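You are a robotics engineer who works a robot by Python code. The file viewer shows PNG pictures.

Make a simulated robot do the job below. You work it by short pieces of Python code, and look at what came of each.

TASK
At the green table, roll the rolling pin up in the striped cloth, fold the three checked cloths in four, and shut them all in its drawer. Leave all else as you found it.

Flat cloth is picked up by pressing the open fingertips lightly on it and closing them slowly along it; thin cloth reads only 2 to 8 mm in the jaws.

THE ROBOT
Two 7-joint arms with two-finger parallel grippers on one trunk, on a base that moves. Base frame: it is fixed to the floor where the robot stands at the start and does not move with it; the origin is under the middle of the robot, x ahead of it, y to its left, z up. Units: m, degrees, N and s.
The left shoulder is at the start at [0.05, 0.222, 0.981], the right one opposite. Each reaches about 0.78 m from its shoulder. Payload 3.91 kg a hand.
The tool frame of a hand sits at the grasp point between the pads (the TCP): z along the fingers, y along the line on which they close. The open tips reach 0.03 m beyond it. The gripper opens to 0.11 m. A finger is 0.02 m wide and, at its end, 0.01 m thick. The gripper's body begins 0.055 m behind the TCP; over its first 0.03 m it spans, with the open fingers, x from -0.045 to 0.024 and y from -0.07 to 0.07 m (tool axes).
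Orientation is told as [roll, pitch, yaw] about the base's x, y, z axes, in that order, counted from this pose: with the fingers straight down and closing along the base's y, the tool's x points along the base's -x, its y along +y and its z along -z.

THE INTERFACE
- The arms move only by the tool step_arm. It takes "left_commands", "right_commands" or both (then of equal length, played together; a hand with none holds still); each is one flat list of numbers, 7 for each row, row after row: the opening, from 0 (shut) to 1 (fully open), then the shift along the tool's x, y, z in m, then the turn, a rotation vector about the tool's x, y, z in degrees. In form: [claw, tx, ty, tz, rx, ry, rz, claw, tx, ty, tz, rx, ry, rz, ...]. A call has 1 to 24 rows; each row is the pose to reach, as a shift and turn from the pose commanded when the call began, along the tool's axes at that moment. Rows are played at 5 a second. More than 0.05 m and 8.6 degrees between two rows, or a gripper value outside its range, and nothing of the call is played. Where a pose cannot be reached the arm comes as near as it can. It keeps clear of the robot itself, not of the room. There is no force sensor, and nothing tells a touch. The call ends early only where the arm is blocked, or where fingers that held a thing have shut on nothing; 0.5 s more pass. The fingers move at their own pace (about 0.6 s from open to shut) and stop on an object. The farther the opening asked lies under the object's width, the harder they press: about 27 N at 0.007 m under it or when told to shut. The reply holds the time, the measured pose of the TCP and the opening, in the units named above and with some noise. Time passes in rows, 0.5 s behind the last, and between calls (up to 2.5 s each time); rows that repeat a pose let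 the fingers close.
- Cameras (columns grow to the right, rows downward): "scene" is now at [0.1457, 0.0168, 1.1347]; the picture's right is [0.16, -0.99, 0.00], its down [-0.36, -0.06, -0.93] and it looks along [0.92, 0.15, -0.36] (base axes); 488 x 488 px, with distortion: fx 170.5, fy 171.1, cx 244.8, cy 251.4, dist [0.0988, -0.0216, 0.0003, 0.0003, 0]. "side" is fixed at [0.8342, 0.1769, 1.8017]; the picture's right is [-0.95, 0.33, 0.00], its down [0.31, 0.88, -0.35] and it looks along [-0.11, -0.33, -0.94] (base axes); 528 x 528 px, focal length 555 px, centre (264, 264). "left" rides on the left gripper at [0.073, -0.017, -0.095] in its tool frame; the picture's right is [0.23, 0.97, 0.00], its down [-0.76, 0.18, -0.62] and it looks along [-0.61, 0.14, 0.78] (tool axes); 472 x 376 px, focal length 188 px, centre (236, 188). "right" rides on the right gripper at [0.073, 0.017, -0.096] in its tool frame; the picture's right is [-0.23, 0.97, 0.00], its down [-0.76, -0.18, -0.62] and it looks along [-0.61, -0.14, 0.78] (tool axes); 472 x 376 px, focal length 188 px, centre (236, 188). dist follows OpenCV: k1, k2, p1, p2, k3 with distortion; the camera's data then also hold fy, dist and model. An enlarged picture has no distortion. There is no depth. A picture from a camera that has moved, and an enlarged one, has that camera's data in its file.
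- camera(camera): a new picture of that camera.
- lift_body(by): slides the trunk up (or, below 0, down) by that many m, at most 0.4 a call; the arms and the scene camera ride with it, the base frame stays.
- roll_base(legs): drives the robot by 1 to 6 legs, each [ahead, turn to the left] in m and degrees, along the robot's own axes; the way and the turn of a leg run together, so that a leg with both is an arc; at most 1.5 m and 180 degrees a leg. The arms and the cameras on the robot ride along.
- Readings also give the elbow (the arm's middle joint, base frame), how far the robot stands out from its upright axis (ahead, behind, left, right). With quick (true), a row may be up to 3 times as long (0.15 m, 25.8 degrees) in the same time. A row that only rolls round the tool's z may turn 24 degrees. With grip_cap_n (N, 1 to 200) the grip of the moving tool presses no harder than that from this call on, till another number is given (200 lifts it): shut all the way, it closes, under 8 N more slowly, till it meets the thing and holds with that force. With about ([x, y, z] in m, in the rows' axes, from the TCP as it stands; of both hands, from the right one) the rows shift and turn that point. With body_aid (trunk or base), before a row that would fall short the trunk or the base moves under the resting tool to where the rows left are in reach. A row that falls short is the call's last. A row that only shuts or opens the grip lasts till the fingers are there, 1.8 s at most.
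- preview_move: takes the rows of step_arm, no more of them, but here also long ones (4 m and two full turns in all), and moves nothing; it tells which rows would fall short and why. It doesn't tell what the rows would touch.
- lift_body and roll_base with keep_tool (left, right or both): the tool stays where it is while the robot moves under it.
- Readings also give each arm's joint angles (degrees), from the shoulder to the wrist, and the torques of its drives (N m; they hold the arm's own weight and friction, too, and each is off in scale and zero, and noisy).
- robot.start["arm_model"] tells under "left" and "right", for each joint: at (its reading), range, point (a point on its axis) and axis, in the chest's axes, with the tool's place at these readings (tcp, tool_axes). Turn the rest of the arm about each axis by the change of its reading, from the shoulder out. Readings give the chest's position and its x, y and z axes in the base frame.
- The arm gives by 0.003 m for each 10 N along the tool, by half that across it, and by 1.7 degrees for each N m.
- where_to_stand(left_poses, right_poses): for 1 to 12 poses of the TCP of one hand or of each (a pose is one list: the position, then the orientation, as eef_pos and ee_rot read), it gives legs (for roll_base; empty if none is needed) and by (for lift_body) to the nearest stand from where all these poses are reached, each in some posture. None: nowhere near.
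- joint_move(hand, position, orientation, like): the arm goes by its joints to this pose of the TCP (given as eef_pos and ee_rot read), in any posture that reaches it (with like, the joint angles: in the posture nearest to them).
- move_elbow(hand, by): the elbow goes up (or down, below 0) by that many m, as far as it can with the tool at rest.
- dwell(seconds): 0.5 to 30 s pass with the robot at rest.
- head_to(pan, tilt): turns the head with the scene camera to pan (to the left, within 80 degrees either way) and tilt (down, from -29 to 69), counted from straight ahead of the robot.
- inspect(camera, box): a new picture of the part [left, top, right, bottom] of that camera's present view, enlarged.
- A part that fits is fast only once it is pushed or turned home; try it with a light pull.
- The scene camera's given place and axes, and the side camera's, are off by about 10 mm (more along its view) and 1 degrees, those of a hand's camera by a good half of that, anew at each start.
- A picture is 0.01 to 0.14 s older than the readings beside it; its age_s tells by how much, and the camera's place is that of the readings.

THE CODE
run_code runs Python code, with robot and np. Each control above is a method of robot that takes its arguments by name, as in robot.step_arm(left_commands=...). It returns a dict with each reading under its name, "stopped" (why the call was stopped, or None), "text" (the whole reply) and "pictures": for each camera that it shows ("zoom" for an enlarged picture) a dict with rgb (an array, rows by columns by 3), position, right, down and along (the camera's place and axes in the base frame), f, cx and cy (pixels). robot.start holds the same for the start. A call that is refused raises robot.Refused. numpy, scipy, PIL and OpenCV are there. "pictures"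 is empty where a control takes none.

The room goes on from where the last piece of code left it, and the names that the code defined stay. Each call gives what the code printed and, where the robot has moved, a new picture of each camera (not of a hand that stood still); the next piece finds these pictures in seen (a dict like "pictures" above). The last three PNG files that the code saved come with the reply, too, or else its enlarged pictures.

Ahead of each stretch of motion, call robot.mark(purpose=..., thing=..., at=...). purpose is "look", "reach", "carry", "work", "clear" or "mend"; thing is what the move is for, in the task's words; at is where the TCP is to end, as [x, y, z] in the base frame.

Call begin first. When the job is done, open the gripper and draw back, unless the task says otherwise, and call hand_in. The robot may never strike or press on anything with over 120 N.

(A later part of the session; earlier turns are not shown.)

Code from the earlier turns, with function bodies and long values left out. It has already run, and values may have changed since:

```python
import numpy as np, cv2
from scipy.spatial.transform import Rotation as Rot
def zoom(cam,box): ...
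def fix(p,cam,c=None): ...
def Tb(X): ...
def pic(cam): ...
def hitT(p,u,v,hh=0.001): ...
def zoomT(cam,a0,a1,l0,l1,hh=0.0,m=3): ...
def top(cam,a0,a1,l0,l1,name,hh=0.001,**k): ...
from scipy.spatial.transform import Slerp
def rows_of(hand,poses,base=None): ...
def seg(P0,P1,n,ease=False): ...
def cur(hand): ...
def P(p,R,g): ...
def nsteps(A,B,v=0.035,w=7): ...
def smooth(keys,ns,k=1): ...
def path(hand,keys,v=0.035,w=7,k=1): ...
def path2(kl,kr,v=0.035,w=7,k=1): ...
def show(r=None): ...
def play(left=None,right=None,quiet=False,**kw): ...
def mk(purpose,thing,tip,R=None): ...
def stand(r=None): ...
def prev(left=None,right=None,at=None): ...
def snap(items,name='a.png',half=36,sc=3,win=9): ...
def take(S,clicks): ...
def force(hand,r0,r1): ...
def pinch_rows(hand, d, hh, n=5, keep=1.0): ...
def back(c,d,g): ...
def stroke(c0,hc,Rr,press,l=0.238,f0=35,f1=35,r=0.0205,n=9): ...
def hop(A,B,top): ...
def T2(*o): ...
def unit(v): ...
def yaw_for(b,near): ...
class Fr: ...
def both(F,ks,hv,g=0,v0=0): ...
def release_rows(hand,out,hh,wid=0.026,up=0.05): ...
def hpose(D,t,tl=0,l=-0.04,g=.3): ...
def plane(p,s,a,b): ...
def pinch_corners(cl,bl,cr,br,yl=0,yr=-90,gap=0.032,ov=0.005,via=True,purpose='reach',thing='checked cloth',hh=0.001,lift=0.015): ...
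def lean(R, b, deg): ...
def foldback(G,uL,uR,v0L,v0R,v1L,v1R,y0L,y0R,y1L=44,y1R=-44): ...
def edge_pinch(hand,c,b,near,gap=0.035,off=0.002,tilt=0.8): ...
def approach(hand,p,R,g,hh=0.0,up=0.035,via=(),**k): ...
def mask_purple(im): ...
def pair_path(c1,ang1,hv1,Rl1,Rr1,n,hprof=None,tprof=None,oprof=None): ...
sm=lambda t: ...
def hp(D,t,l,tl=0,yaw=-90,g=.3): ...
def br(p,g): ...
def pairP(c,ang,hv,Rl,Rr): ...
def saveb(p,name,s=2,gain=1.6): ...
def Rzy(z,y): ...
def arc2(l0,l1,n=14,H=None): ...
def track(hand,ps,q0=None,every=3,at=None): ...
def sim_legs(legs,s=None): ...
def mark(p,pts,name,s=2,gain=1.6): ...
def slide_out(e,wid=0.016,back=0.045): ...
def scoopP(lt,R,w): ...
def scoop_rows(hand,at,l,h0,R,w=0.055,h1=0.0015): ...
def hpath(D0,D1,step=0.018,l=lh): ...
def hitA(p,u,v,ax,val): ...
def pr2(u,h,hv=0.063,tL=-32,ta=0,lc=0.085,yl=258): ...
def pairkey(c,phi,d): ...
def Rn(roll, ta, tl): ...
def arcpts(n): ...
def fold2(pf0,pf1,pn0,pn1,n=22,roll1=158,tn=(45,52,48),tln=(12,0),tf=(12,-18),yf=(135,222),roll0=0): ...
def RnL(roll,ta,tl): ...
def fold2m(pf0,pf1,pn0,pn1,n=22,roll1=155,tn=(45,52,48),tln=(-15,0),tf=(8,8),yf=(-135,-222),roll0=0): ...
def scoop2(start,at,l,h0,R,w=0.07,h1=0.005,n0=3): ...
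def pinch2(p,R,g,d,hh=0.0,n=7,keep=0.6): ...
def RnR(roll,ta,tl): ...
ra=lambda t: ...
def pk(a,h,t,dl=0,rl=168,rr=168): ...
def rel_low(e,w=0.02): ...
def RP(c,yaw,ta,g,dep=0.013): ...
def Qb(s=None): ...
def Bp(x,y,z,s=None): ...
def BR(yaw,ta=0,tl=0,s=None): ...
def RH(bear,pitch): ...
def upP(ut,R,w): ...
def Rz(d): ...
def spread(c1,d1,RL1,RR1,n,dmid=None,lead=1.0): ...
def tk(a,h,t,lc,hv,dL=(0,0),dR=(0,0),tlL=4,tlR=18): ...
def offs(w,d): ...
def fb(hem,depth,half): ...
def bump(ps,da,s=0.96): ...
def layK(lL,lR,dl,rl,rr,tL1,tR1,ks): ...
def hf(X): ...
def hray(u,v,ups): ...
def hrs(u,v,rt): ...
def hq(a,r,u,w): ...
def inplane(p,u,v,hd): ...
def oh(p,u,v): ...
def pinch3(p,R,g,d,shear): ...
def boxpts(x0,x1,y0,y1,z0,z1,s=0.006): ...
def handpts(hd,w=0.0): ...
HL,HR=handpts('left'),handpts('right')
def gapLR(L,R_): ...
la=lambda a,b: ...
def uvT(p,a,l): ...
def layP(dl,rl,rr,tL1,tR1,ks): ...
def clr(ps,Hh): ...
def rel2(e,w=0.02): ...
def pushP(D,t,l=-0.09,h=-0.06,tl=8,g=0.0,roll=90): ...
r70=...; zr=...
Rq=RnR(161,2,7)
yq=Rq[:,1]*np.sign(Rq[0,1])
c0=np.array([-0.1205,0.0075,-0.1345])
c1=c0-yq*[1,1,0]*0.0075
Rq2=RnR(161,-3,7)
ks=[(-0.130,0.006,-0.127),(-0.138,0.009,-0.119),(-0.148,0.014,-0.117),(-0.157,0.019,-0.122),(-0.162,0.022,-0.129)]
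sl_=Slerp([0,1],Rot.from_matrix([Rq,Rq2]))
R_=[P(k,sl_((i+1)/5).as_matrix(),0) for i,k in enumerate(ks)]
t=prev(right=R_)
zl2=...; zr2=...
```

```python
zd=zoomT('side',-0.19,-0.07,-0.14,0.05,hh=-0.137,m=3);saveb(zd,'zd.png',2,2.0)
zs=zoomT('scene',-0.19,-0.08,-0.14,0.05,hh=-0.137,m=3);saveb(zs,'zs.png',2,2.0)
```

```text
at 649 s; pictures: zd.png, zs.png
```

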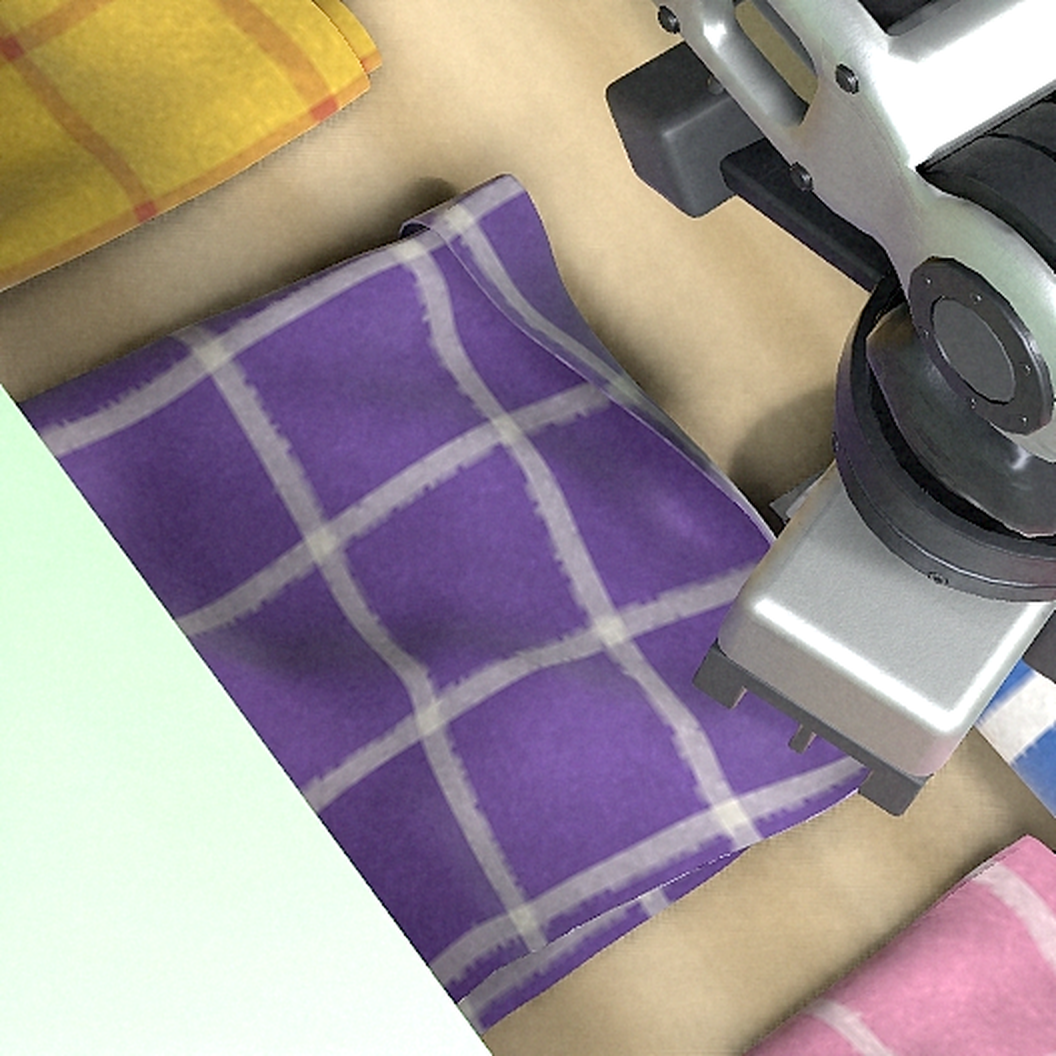

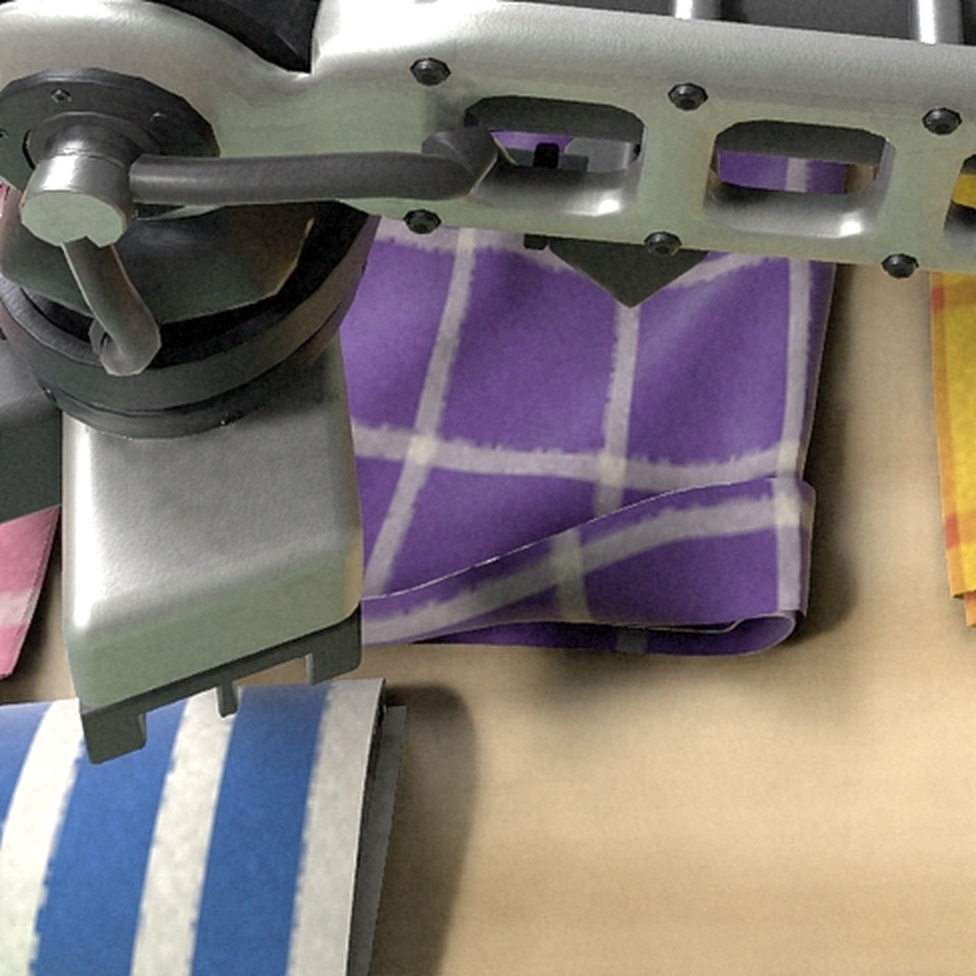

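```python
Rq3=RnR(161,-5,7)
R_=[P((-0.165,0.020,-0.134),Rq3,0),P((-0.1655,0.019,-0.1365),Rq3,0),P((-0.162,0.020,-0.1365),Rq3,0.012/0.11),P((-0.162,0.020,-0.131),Rq3,0.012/0.11),P((-0.161,0.019,-0.115),Rq3,0.012/0.11),P((-0.160,0.014,-0.09),RnR(155,-3,8),0.012/0.11),P((-0.163,0.004,-0.06),RnR(147,-1,9),0.012/0.11)]
print(clr(R_,HR));t=prev(right=R_)
if 'every row' in t:
    mk('clear','purple checked cloth',R_[-1][0],R_[-1][1])
    r73=play(right=R_)
    zr2=fix(zoom('right',[100,0,330,184]),'right');saveb(zr2,'zr2.png',2,2.0)
    zl2=fix(zoom('left',[210,165,285,225]),'left');saveb(zl2,'zl2.png',2,1.5)
    zd=zoomT('side',-0.19,-0.07,-0.14,0.05,hh=-0.137,m=3);saveb(zd,'zd.png',2,2.0)
```

```text
[(3, 21), (3, 20), (6, 24), (6, 24), (6, 25), (17, 35), (38, 55)]
every row is in reach
left tip [-0.1303  0.2898  0.1094] err mm [-0.3 -0.2 -0.6] deg 0.2 w 0.1098 q [ 50 104 -36 126 -79  79  86] tq [3.51, 8.15, 4.82, -1.27, -0.12, -0.44, -0.08]
right tip [-0.1625  0.0031 -0.0606] err mm [ 0.5 -0.9 -0.6] deg 0.3 w 0.0122 q [  62    1  -78  102 -116   96  151] tq [11.07, -3.29, 5.09, 2.04, 0.09, -0.13, 0.07]
t 650.8 stopped None chest [0.0638, -0.1901, 1.0452]
at 651 s; pictures: scene, right, side, zr2.png, zl2.png, zd.png
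```

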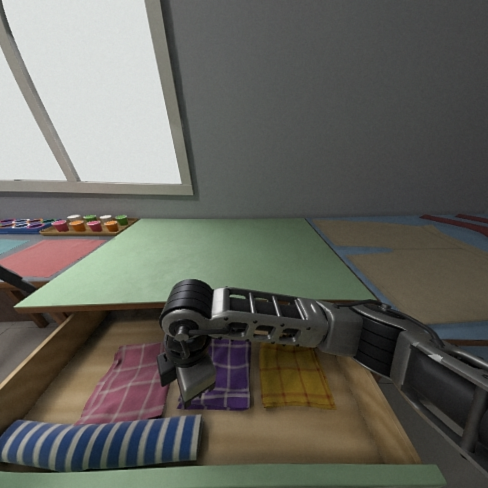

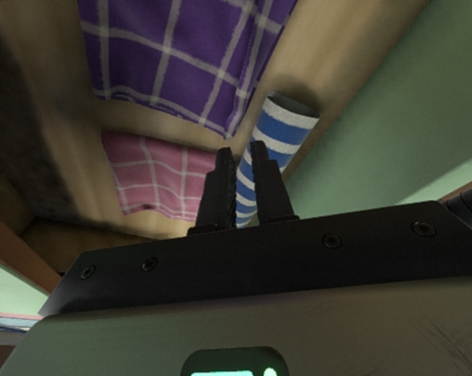

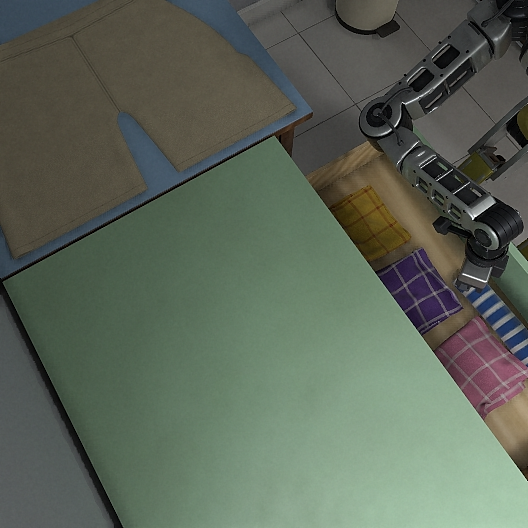

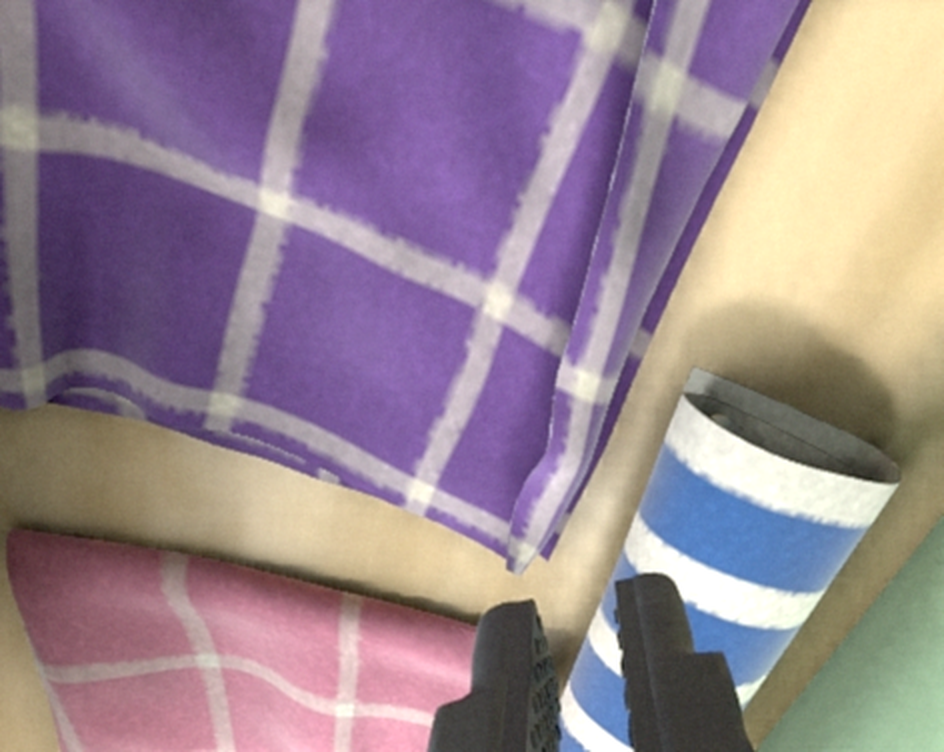

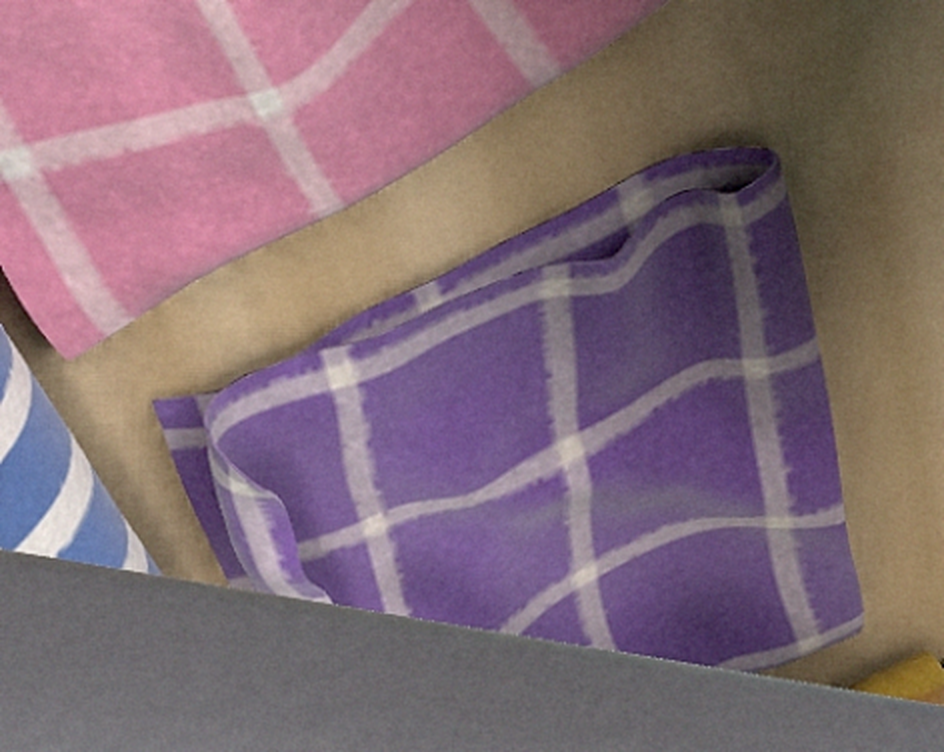

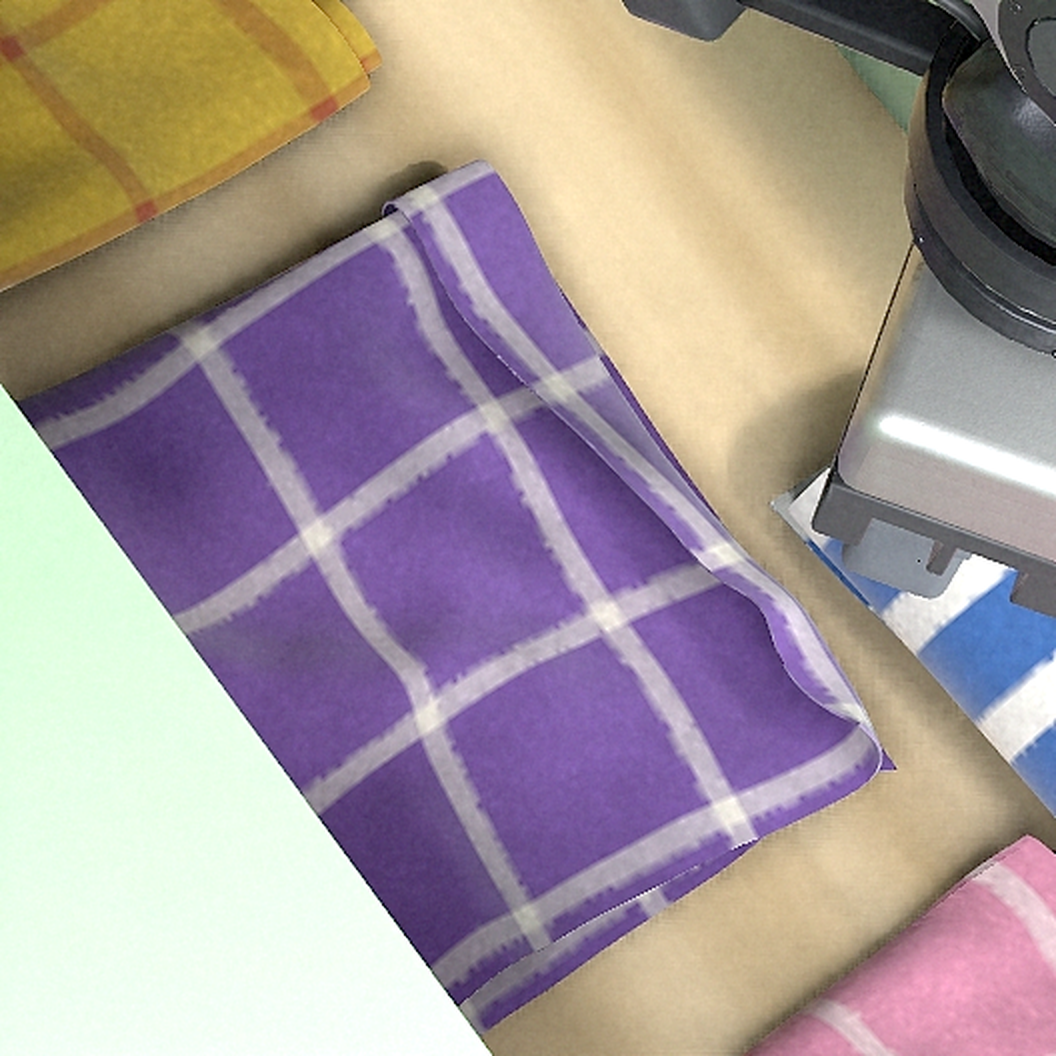

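```python
zr2=fix(zoom('right',[255,78,330,138]),'right');saveb(zr2,'zr2.png',2,2.2)
zl2=fix(zoom('left',[110,65,180,121]),'left');saveb(zl2,'zl2.png',2,1.3)
zs=zoomT('scene',-0.26,0.0,-0.34,0.35,hh=-0.135,m=2);saveb(zs,'zs.png',2,1.6)
```

```text
at 651 s; pictures: zr2.png, zl2.png, zs.png
```

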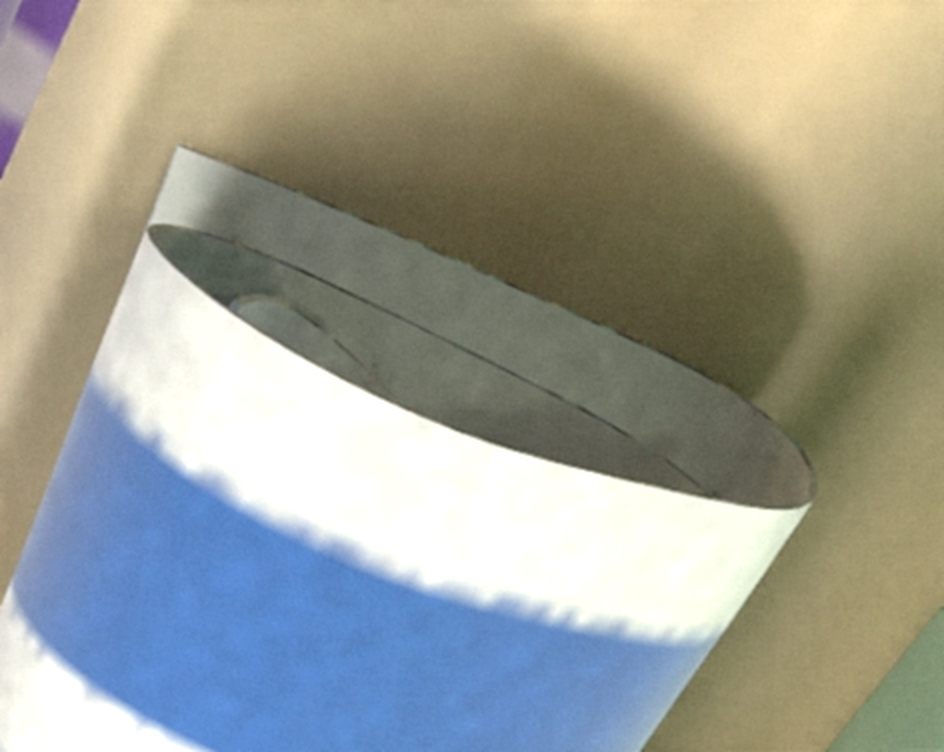

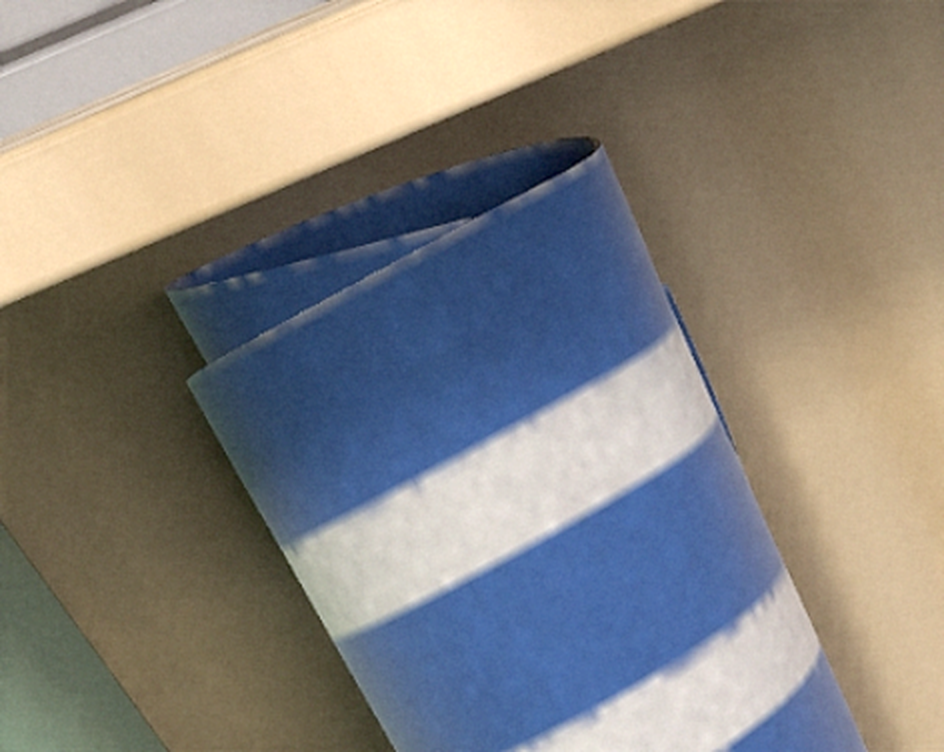

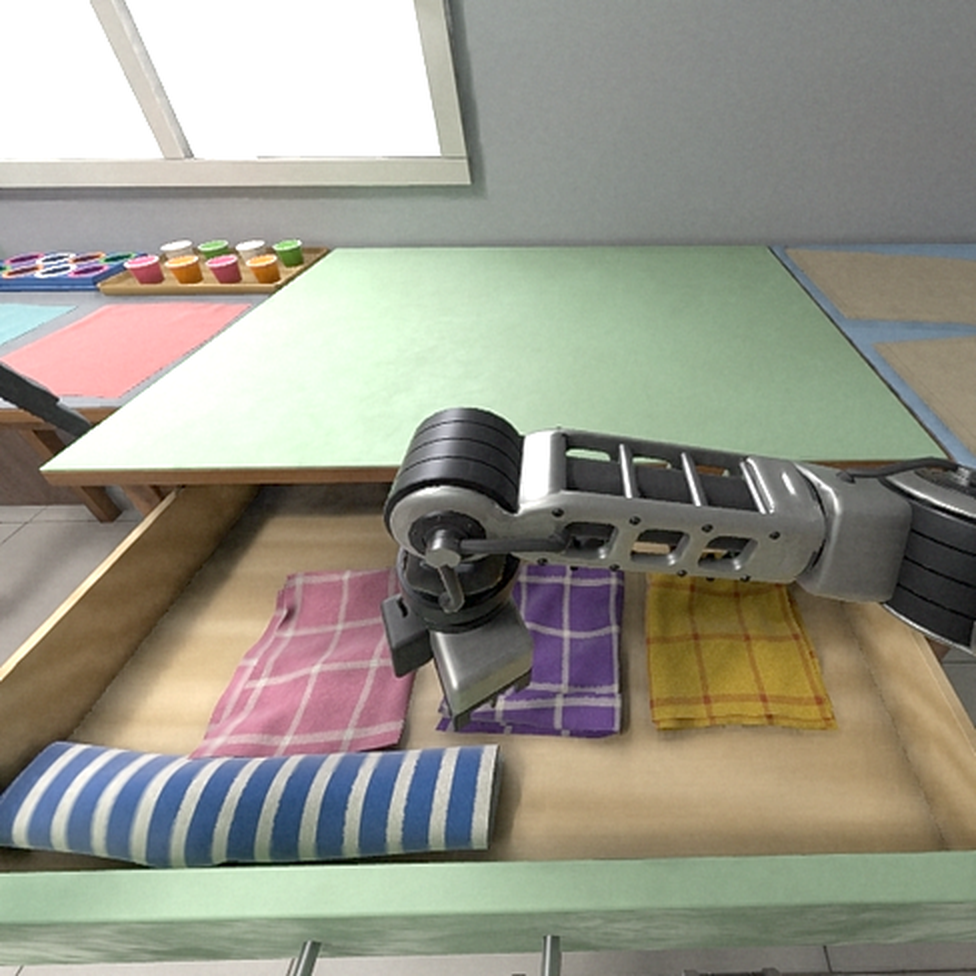

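```python
print('panel top inner/outer',[np.round(hitT(zs,u/2,v/2,-0.028),4) for u,v in((500,860),(500,912),(700,857),(700,908))])
lp=-0.06
kr=[P((-0.195,-0.03,0.01),RnR(122,0,10),0.05),P((-0.262,-0.055,0.025),RnR(96,-1,10),0.0),P((-0.299,lp,0.008),RnR(90,0,10),0),P((-0.299,lp,-0.05),RnR(90,0,10),0)]
Ra=path('right',kr,v=0.03,w=7.5)
TT=[(0,48),(0.05,40),(0.1,29),(0.15,19),(0.2,11),(0.25,5),(0.297,0),(0.31,0)]
def pp_(D): return pushP(D,np.interp(D,*zip(*TT)),lp,h=-0.058,tl=10)
n=22;tt=np.arange(1,n+1)/n;s=0.35*tt+0.65*(1-np.cos(np.pi*tt))/2
Rb=[pp_(0.304+(0.014-0.304)*x) for x in s]
print(len(Ra),np.round(np.diff(s)*0.29,3));print([c[1] for c in clr(Ra,HR)])
X=pp_(0)[0]+HR@pp_(0)[1].T;d=np.hypot(np.maximum(0,-X[:,0]),np.maximum(0,np.abs(X[:,2]+0.01)-0.01));print('slab clearance',d.min(),'handle',(np.hypot(X[:,0]+0.019,X[:,2]+0.096)-0.006).min())
track('right',Ra+Rb+[pp_(-0.003)],every=5);t=prev(right=Ra);t=prev(right=Ra+Rb+[pp_(-0.003)])
```

```text
panel top inner/outer [array([-0.2588, -0.0478, -0.028 ]), array([-0.2767, -0.0512, -0.028 ]), array([-0.2589, -0.1572, -0.028 ]), array([-0.2765, -0.154 , -0.028 ])]
12 [0.007 0.009 0.011 0.013 0.014 0.015 0.016 0.017 0.018 0.018 0.018 0.018
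 0.017 0.016 0.015 0.014 0.013 0.011 0.009 0.007 0.006]
[68, 64, 60, 57, 52, 47, 47, 47, 42, 29, 12, 11]
slab clearance 0.014865964426562355 handle 0.028337277653417044
0 [  64.    3.  -77.  106. -114.   98.  148.] 0.0 elbow [-0.154 -0.318  0.099] wrist [-0.168 -0.04   0.175]
5 [  69.    6.  -74.  124. -104.  103.  131.] 0.0 elbow [-0.142 -0.335  0.128] wrist [-0.227 -0.081  0.234]
10 [  66.    5.  -85.  135. -111.  101.  126.] 0.0 elbow [-0.149 -0.329  0.108] wrist [-0.299 -0.098  0.196]
15 [  65.   10.  -90.  131. -119.   95.  117.] 0.0 elbow [-0.153 -0.356  0.104] wrist [-0.271 -0.098  0.158]
20 [  69.   14.  -90.  125. -124.   91.  108.] 0.0 elbow [-0.147 -0.374  0.124] wrist [-0.229 -0.098  0.152]
25 [  73.   15.  -95.  118. -139.   86.  103.] 0.0 elbow [-0.144 -0.382  0.138] wrist [-0.196 -0.098  0.129]
30 [  73.   15. -100.  111. -154.   81.  102.] 0.0 elbow [-0.143 -0.382  0.141] wrist [-0.169 -0.098  0.096]
34 [  74.   15. -102.  105. -160.   76.  101.] 0.0 elbow [-0.143 -0.38   0.141] wrist [-0.145 -0.098  0.079]
every row is in reach
every row is in reach
at 651 s; pictures: scene, side
```

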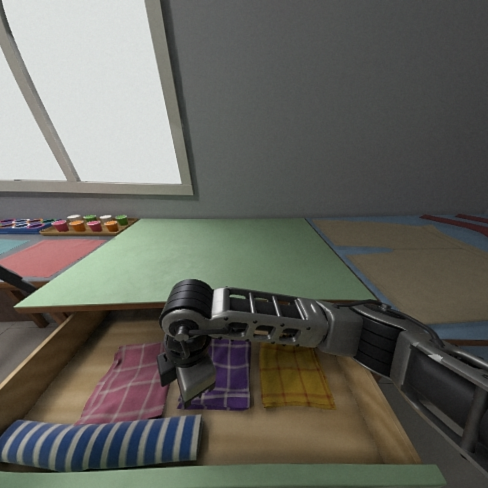

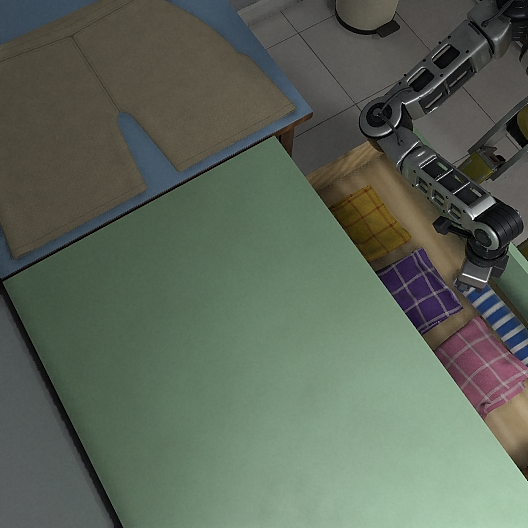

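```python
mk('reach','drawer',Ra[-1][0],Ra[-1][1])
r74=play(right=Ra)
zd=top('side',-0.27,0.0,-0.34,0.3,'td.png',hh=-0.135,grid=0.05,gain=1.6)
zr=pic('right');saveb(zr,'zr.png',2,1.5)
```

```text
left tip [-0.1302  0.2898  0.1095] err mm [-0.2 -0.2 -0.5] deg 0.2 w 0.1098 q [ 50 104 -36 126 -79  79  86] tq [3.64, 8.66, 4.71, -1.33, -0.14, -0.48, -0.09]
right tip [-0.2986 -0.0605 -0.0506] err mm [ 0.4 -0.5 -0.6] deg 0.2 w 0.0 q [  70    7  -94  134 -114   91  126] tq [9.23, -1.22, 4.74, 1.7, 0.0, -0.09, 0.06]
t 653.6 stopped None chest [0.0638, -0.1901, 1.0446]
at 654 s; pictures: scene, right, side, td.png, zr.png
```

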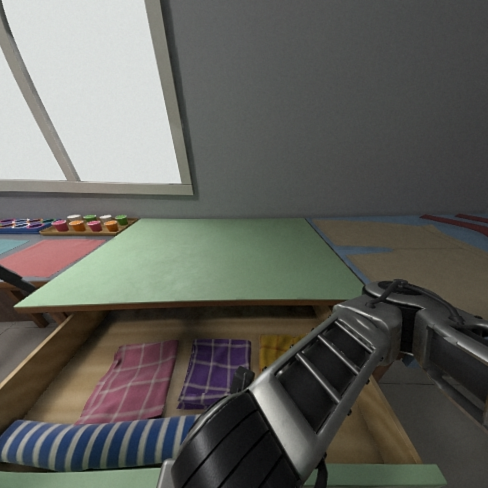

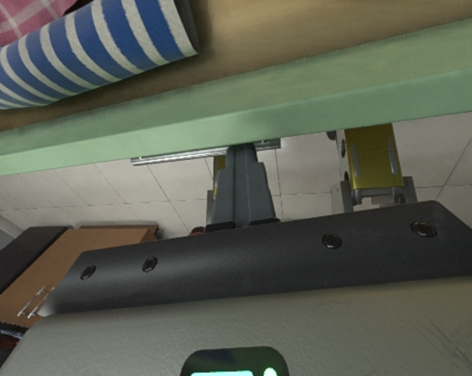

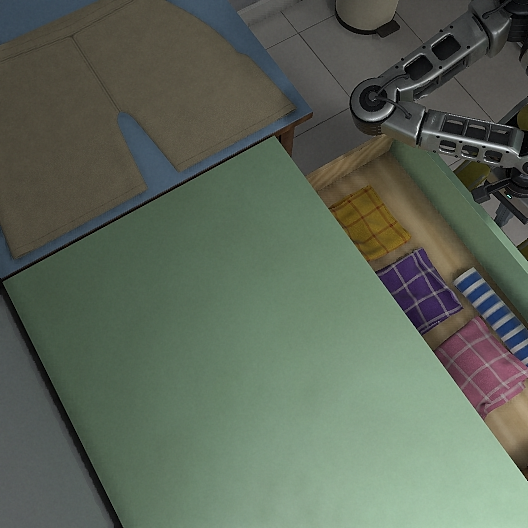

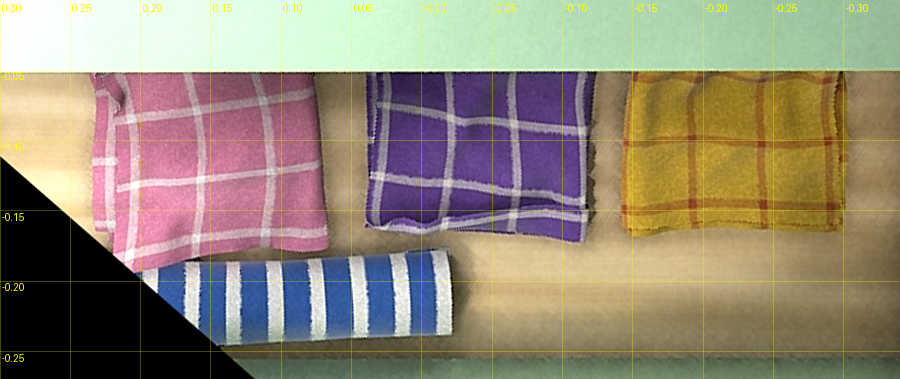

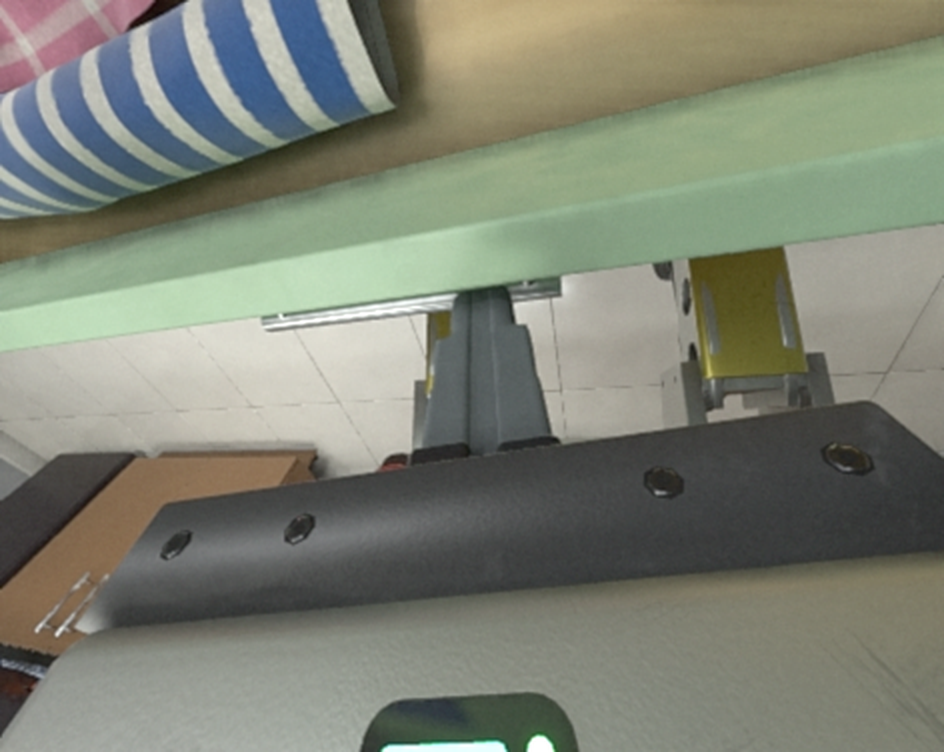

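```python
mk('work','drawer',pp_(0)[0],pp_(0)[1])
r75=play(right=Rb);print(force('right',r74,r75))
zs=zoomT('scene',-0.05,0.03,-0.46,0.46,hh=-0.08,m=20);saveb(zs,'zs.png',2,1.6)
zr=pic('right');saveb(zr,'zr.png',2,1.5)
```

```text
left tip [-0.131   0.2896  0.1099] err mm [-1.  -0.4 -0.1] deg 0.3 w 0.1098 q [ 50 104 -35 126 -79  79  86] tq [3.64, 8.51, 4.81, -1.38, -0.12, -0.42, -0.08]
right tip [-0.0088 -0.0595 -0.0648] err mm [-7.8  0.5  0.3] deg 0.7 w 0.0 q [  78   14 -106  109 -155   77  105] tq [15.99, 2.38, 6.94, -4.53, -2.38, 0.84, 0.06]
t 658.4 stopped None chest [0.0629, -0.1905, 1.0435]
[-18.3059  -1.3173  -1.4568]
at 658 s; pictures: scene, right, side, zs.png, zr.png
```

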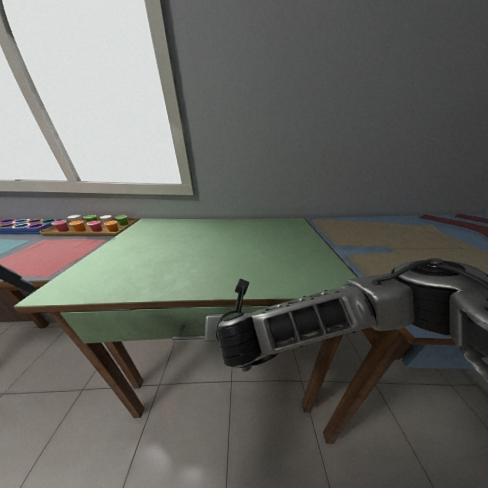

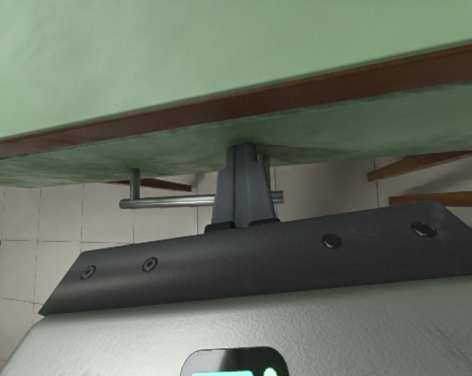

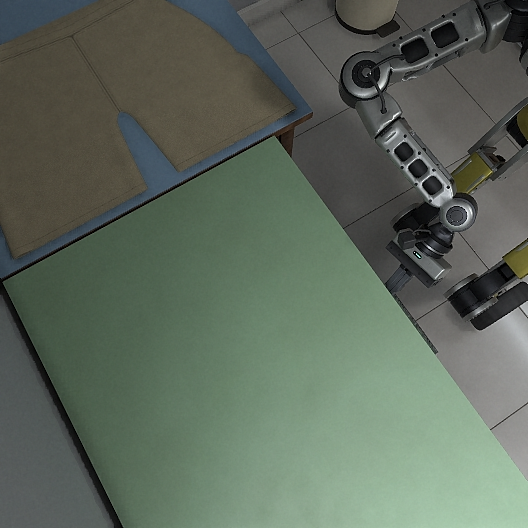

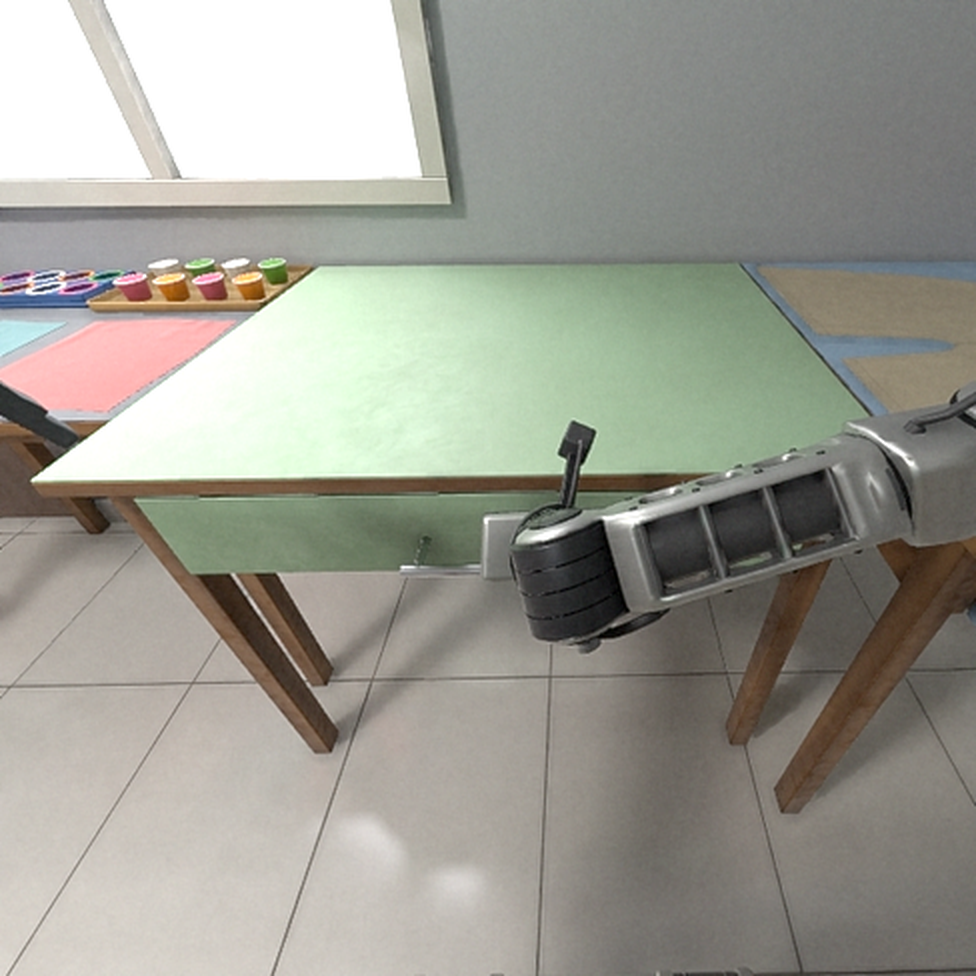

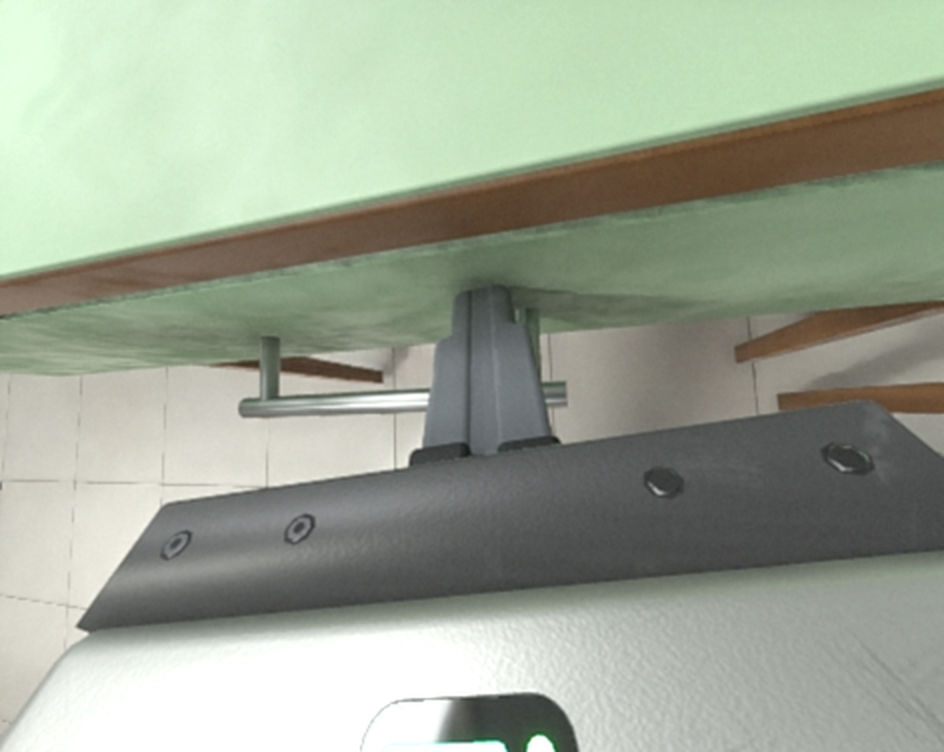

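```python
print('handle now',hitT(zr,300/2,404/2,-0.096))
Rc=[pp_(D) for D in(0.008,0.002,-0.003,-0.008,-0.012)]
r76=play(right=Rc);print(force('right',r74,r76))
zr=pic('right');saveb(zr,'zr.png',2,1.5)
zr2=fix(zoom('right',[100,150,220,230]),'right');saveb(zr2,'zr2.png',2,1.5)
```

```text
handle now [-0.0376  0.0478 -0.096 ]
left tip [-0.1318  0.2894  0.1103] err mm [-1.8 -0.6  0.3] deg 0.3 w 0.1098 q [ 50 104 -36 126 -79  79  86] tq [3.66, 8.78, 4.8, -1.3, -0.12, -0.47, -0.1]
right tip [ 0.0131 -0.0594 -0.0652] err mm [-12.2   0.6   0.2] deg 1.2 w 0.0 q [  78   14 -106  105 -156   74  105] tq [18.4, 3.63, 8.1, -6.99, -2.92, 0.6, -0.07]
t 659.7 stopped None chest [0.0621, -0.1909, 1.0444]
[-26.1043  -3.1171  -1.2926]
at 660 s; pictures: scene, right, side, zr.png, zr2.png
```

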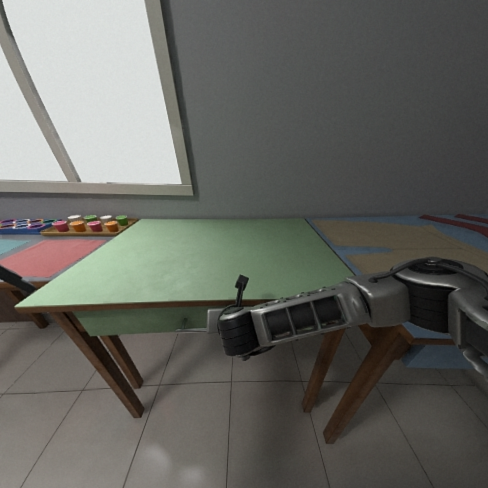

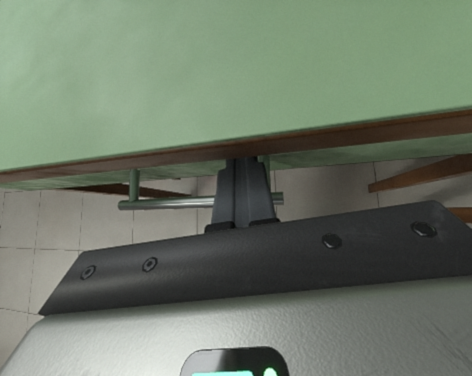

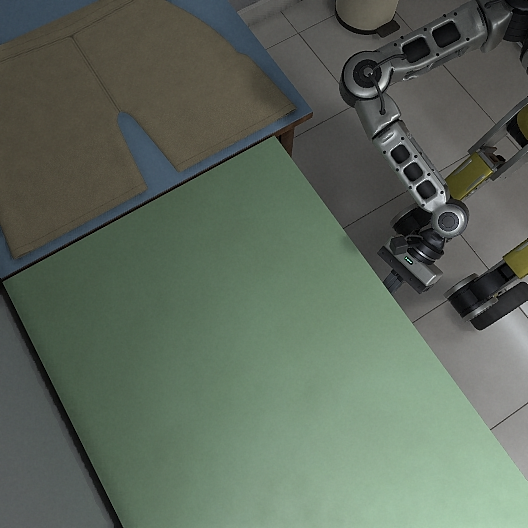

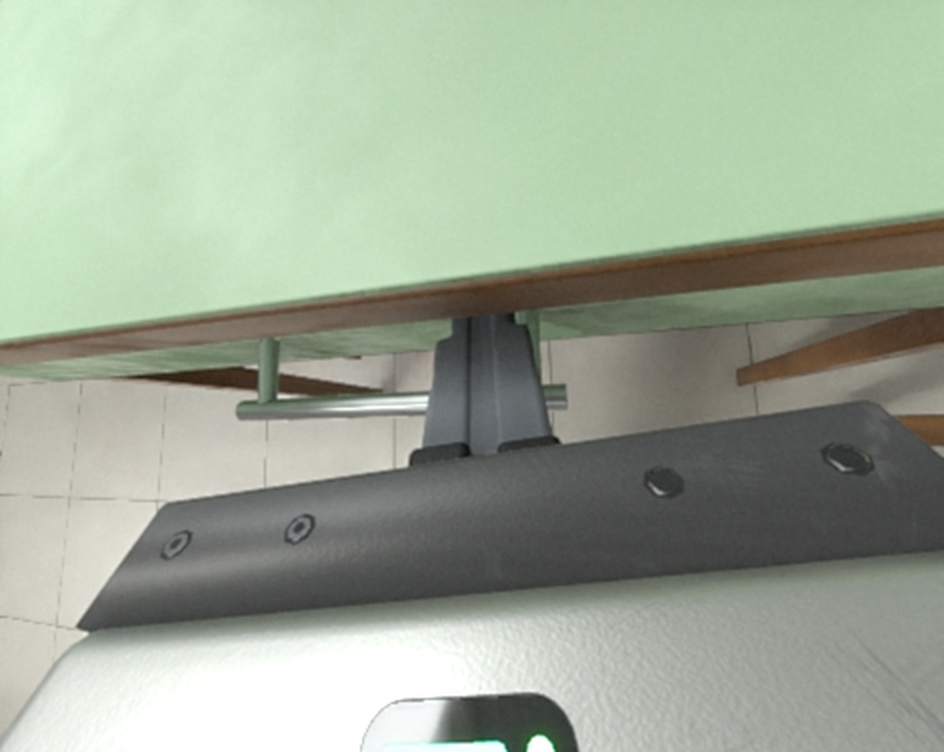

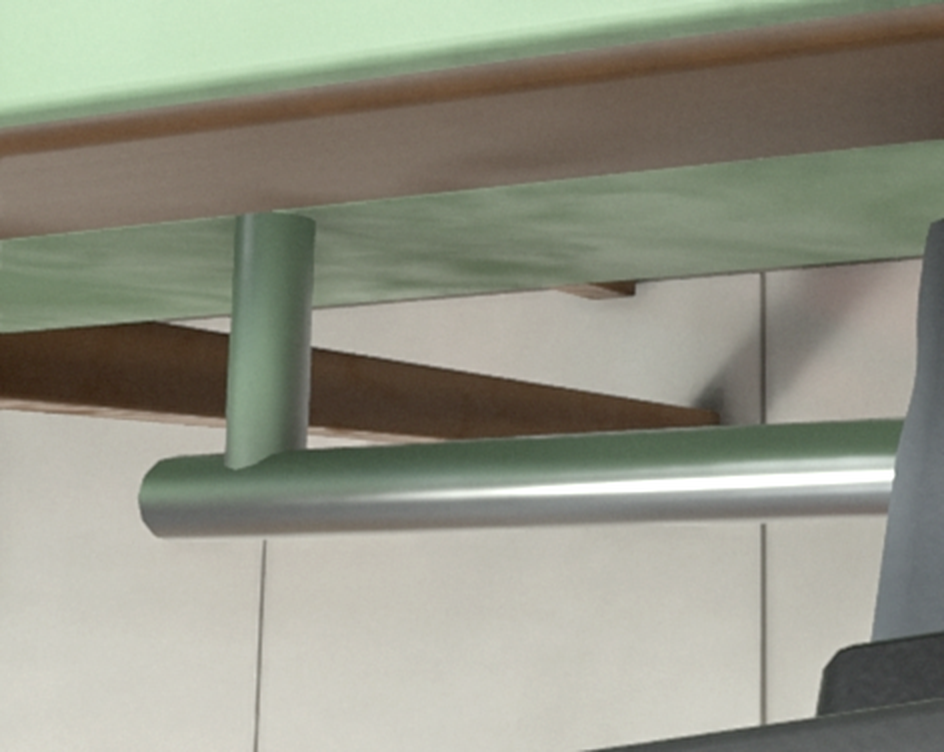

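```python
print('handle',hitT(zr2,400/2,490/2,-0.096),hitT(zr2,800/2,478/2,-0.096),'slab edge',hitT(zr2,400/2,72/2,0.0),hitT(zr,300/2,300/2,0.0))
s0=robot.start['pictures']['scene'];print({k:(np.round(v,3) if k!='rgb' and not isinstance(v,str) and v is not None else None) for k,v in s0.items()})
saveb(s0,'s0.png',2,1.4)
zs=fix(zoom('scene',[30,295,130,375]),'scene');saveb(zs,'zs.png',2,1.8)
```

```text
handle [-0.0173  0.0456 -0.096 ] [-0.0178 -0.0112 -0.096 ] slab edge [-0.0002 -0.0349  0.    ] [ 0.0004 -0.0344  0.    ]
{'position': array([0.146, 0.017, 1.135]), 'right': array([ 0.157, -0.988,  0.   ]), 'down': array([-0.356, -0.056, -0.933]), 'along': array([ 0.921,  0.146, -0.36 ]), 'f': np.float64(170.5), 'cx': np.float64(244.8), 'cy': np.float64(251.4), 'fy': np.float64(171.1), 'dist': array([ 0.099, -0.022,  0.   ,  0.   ,  0.   ]), 'model': None, 'age_s': np.float64(0.102), 'rgb': None}
at 660 s; pictures: s0.png, zs.png
```

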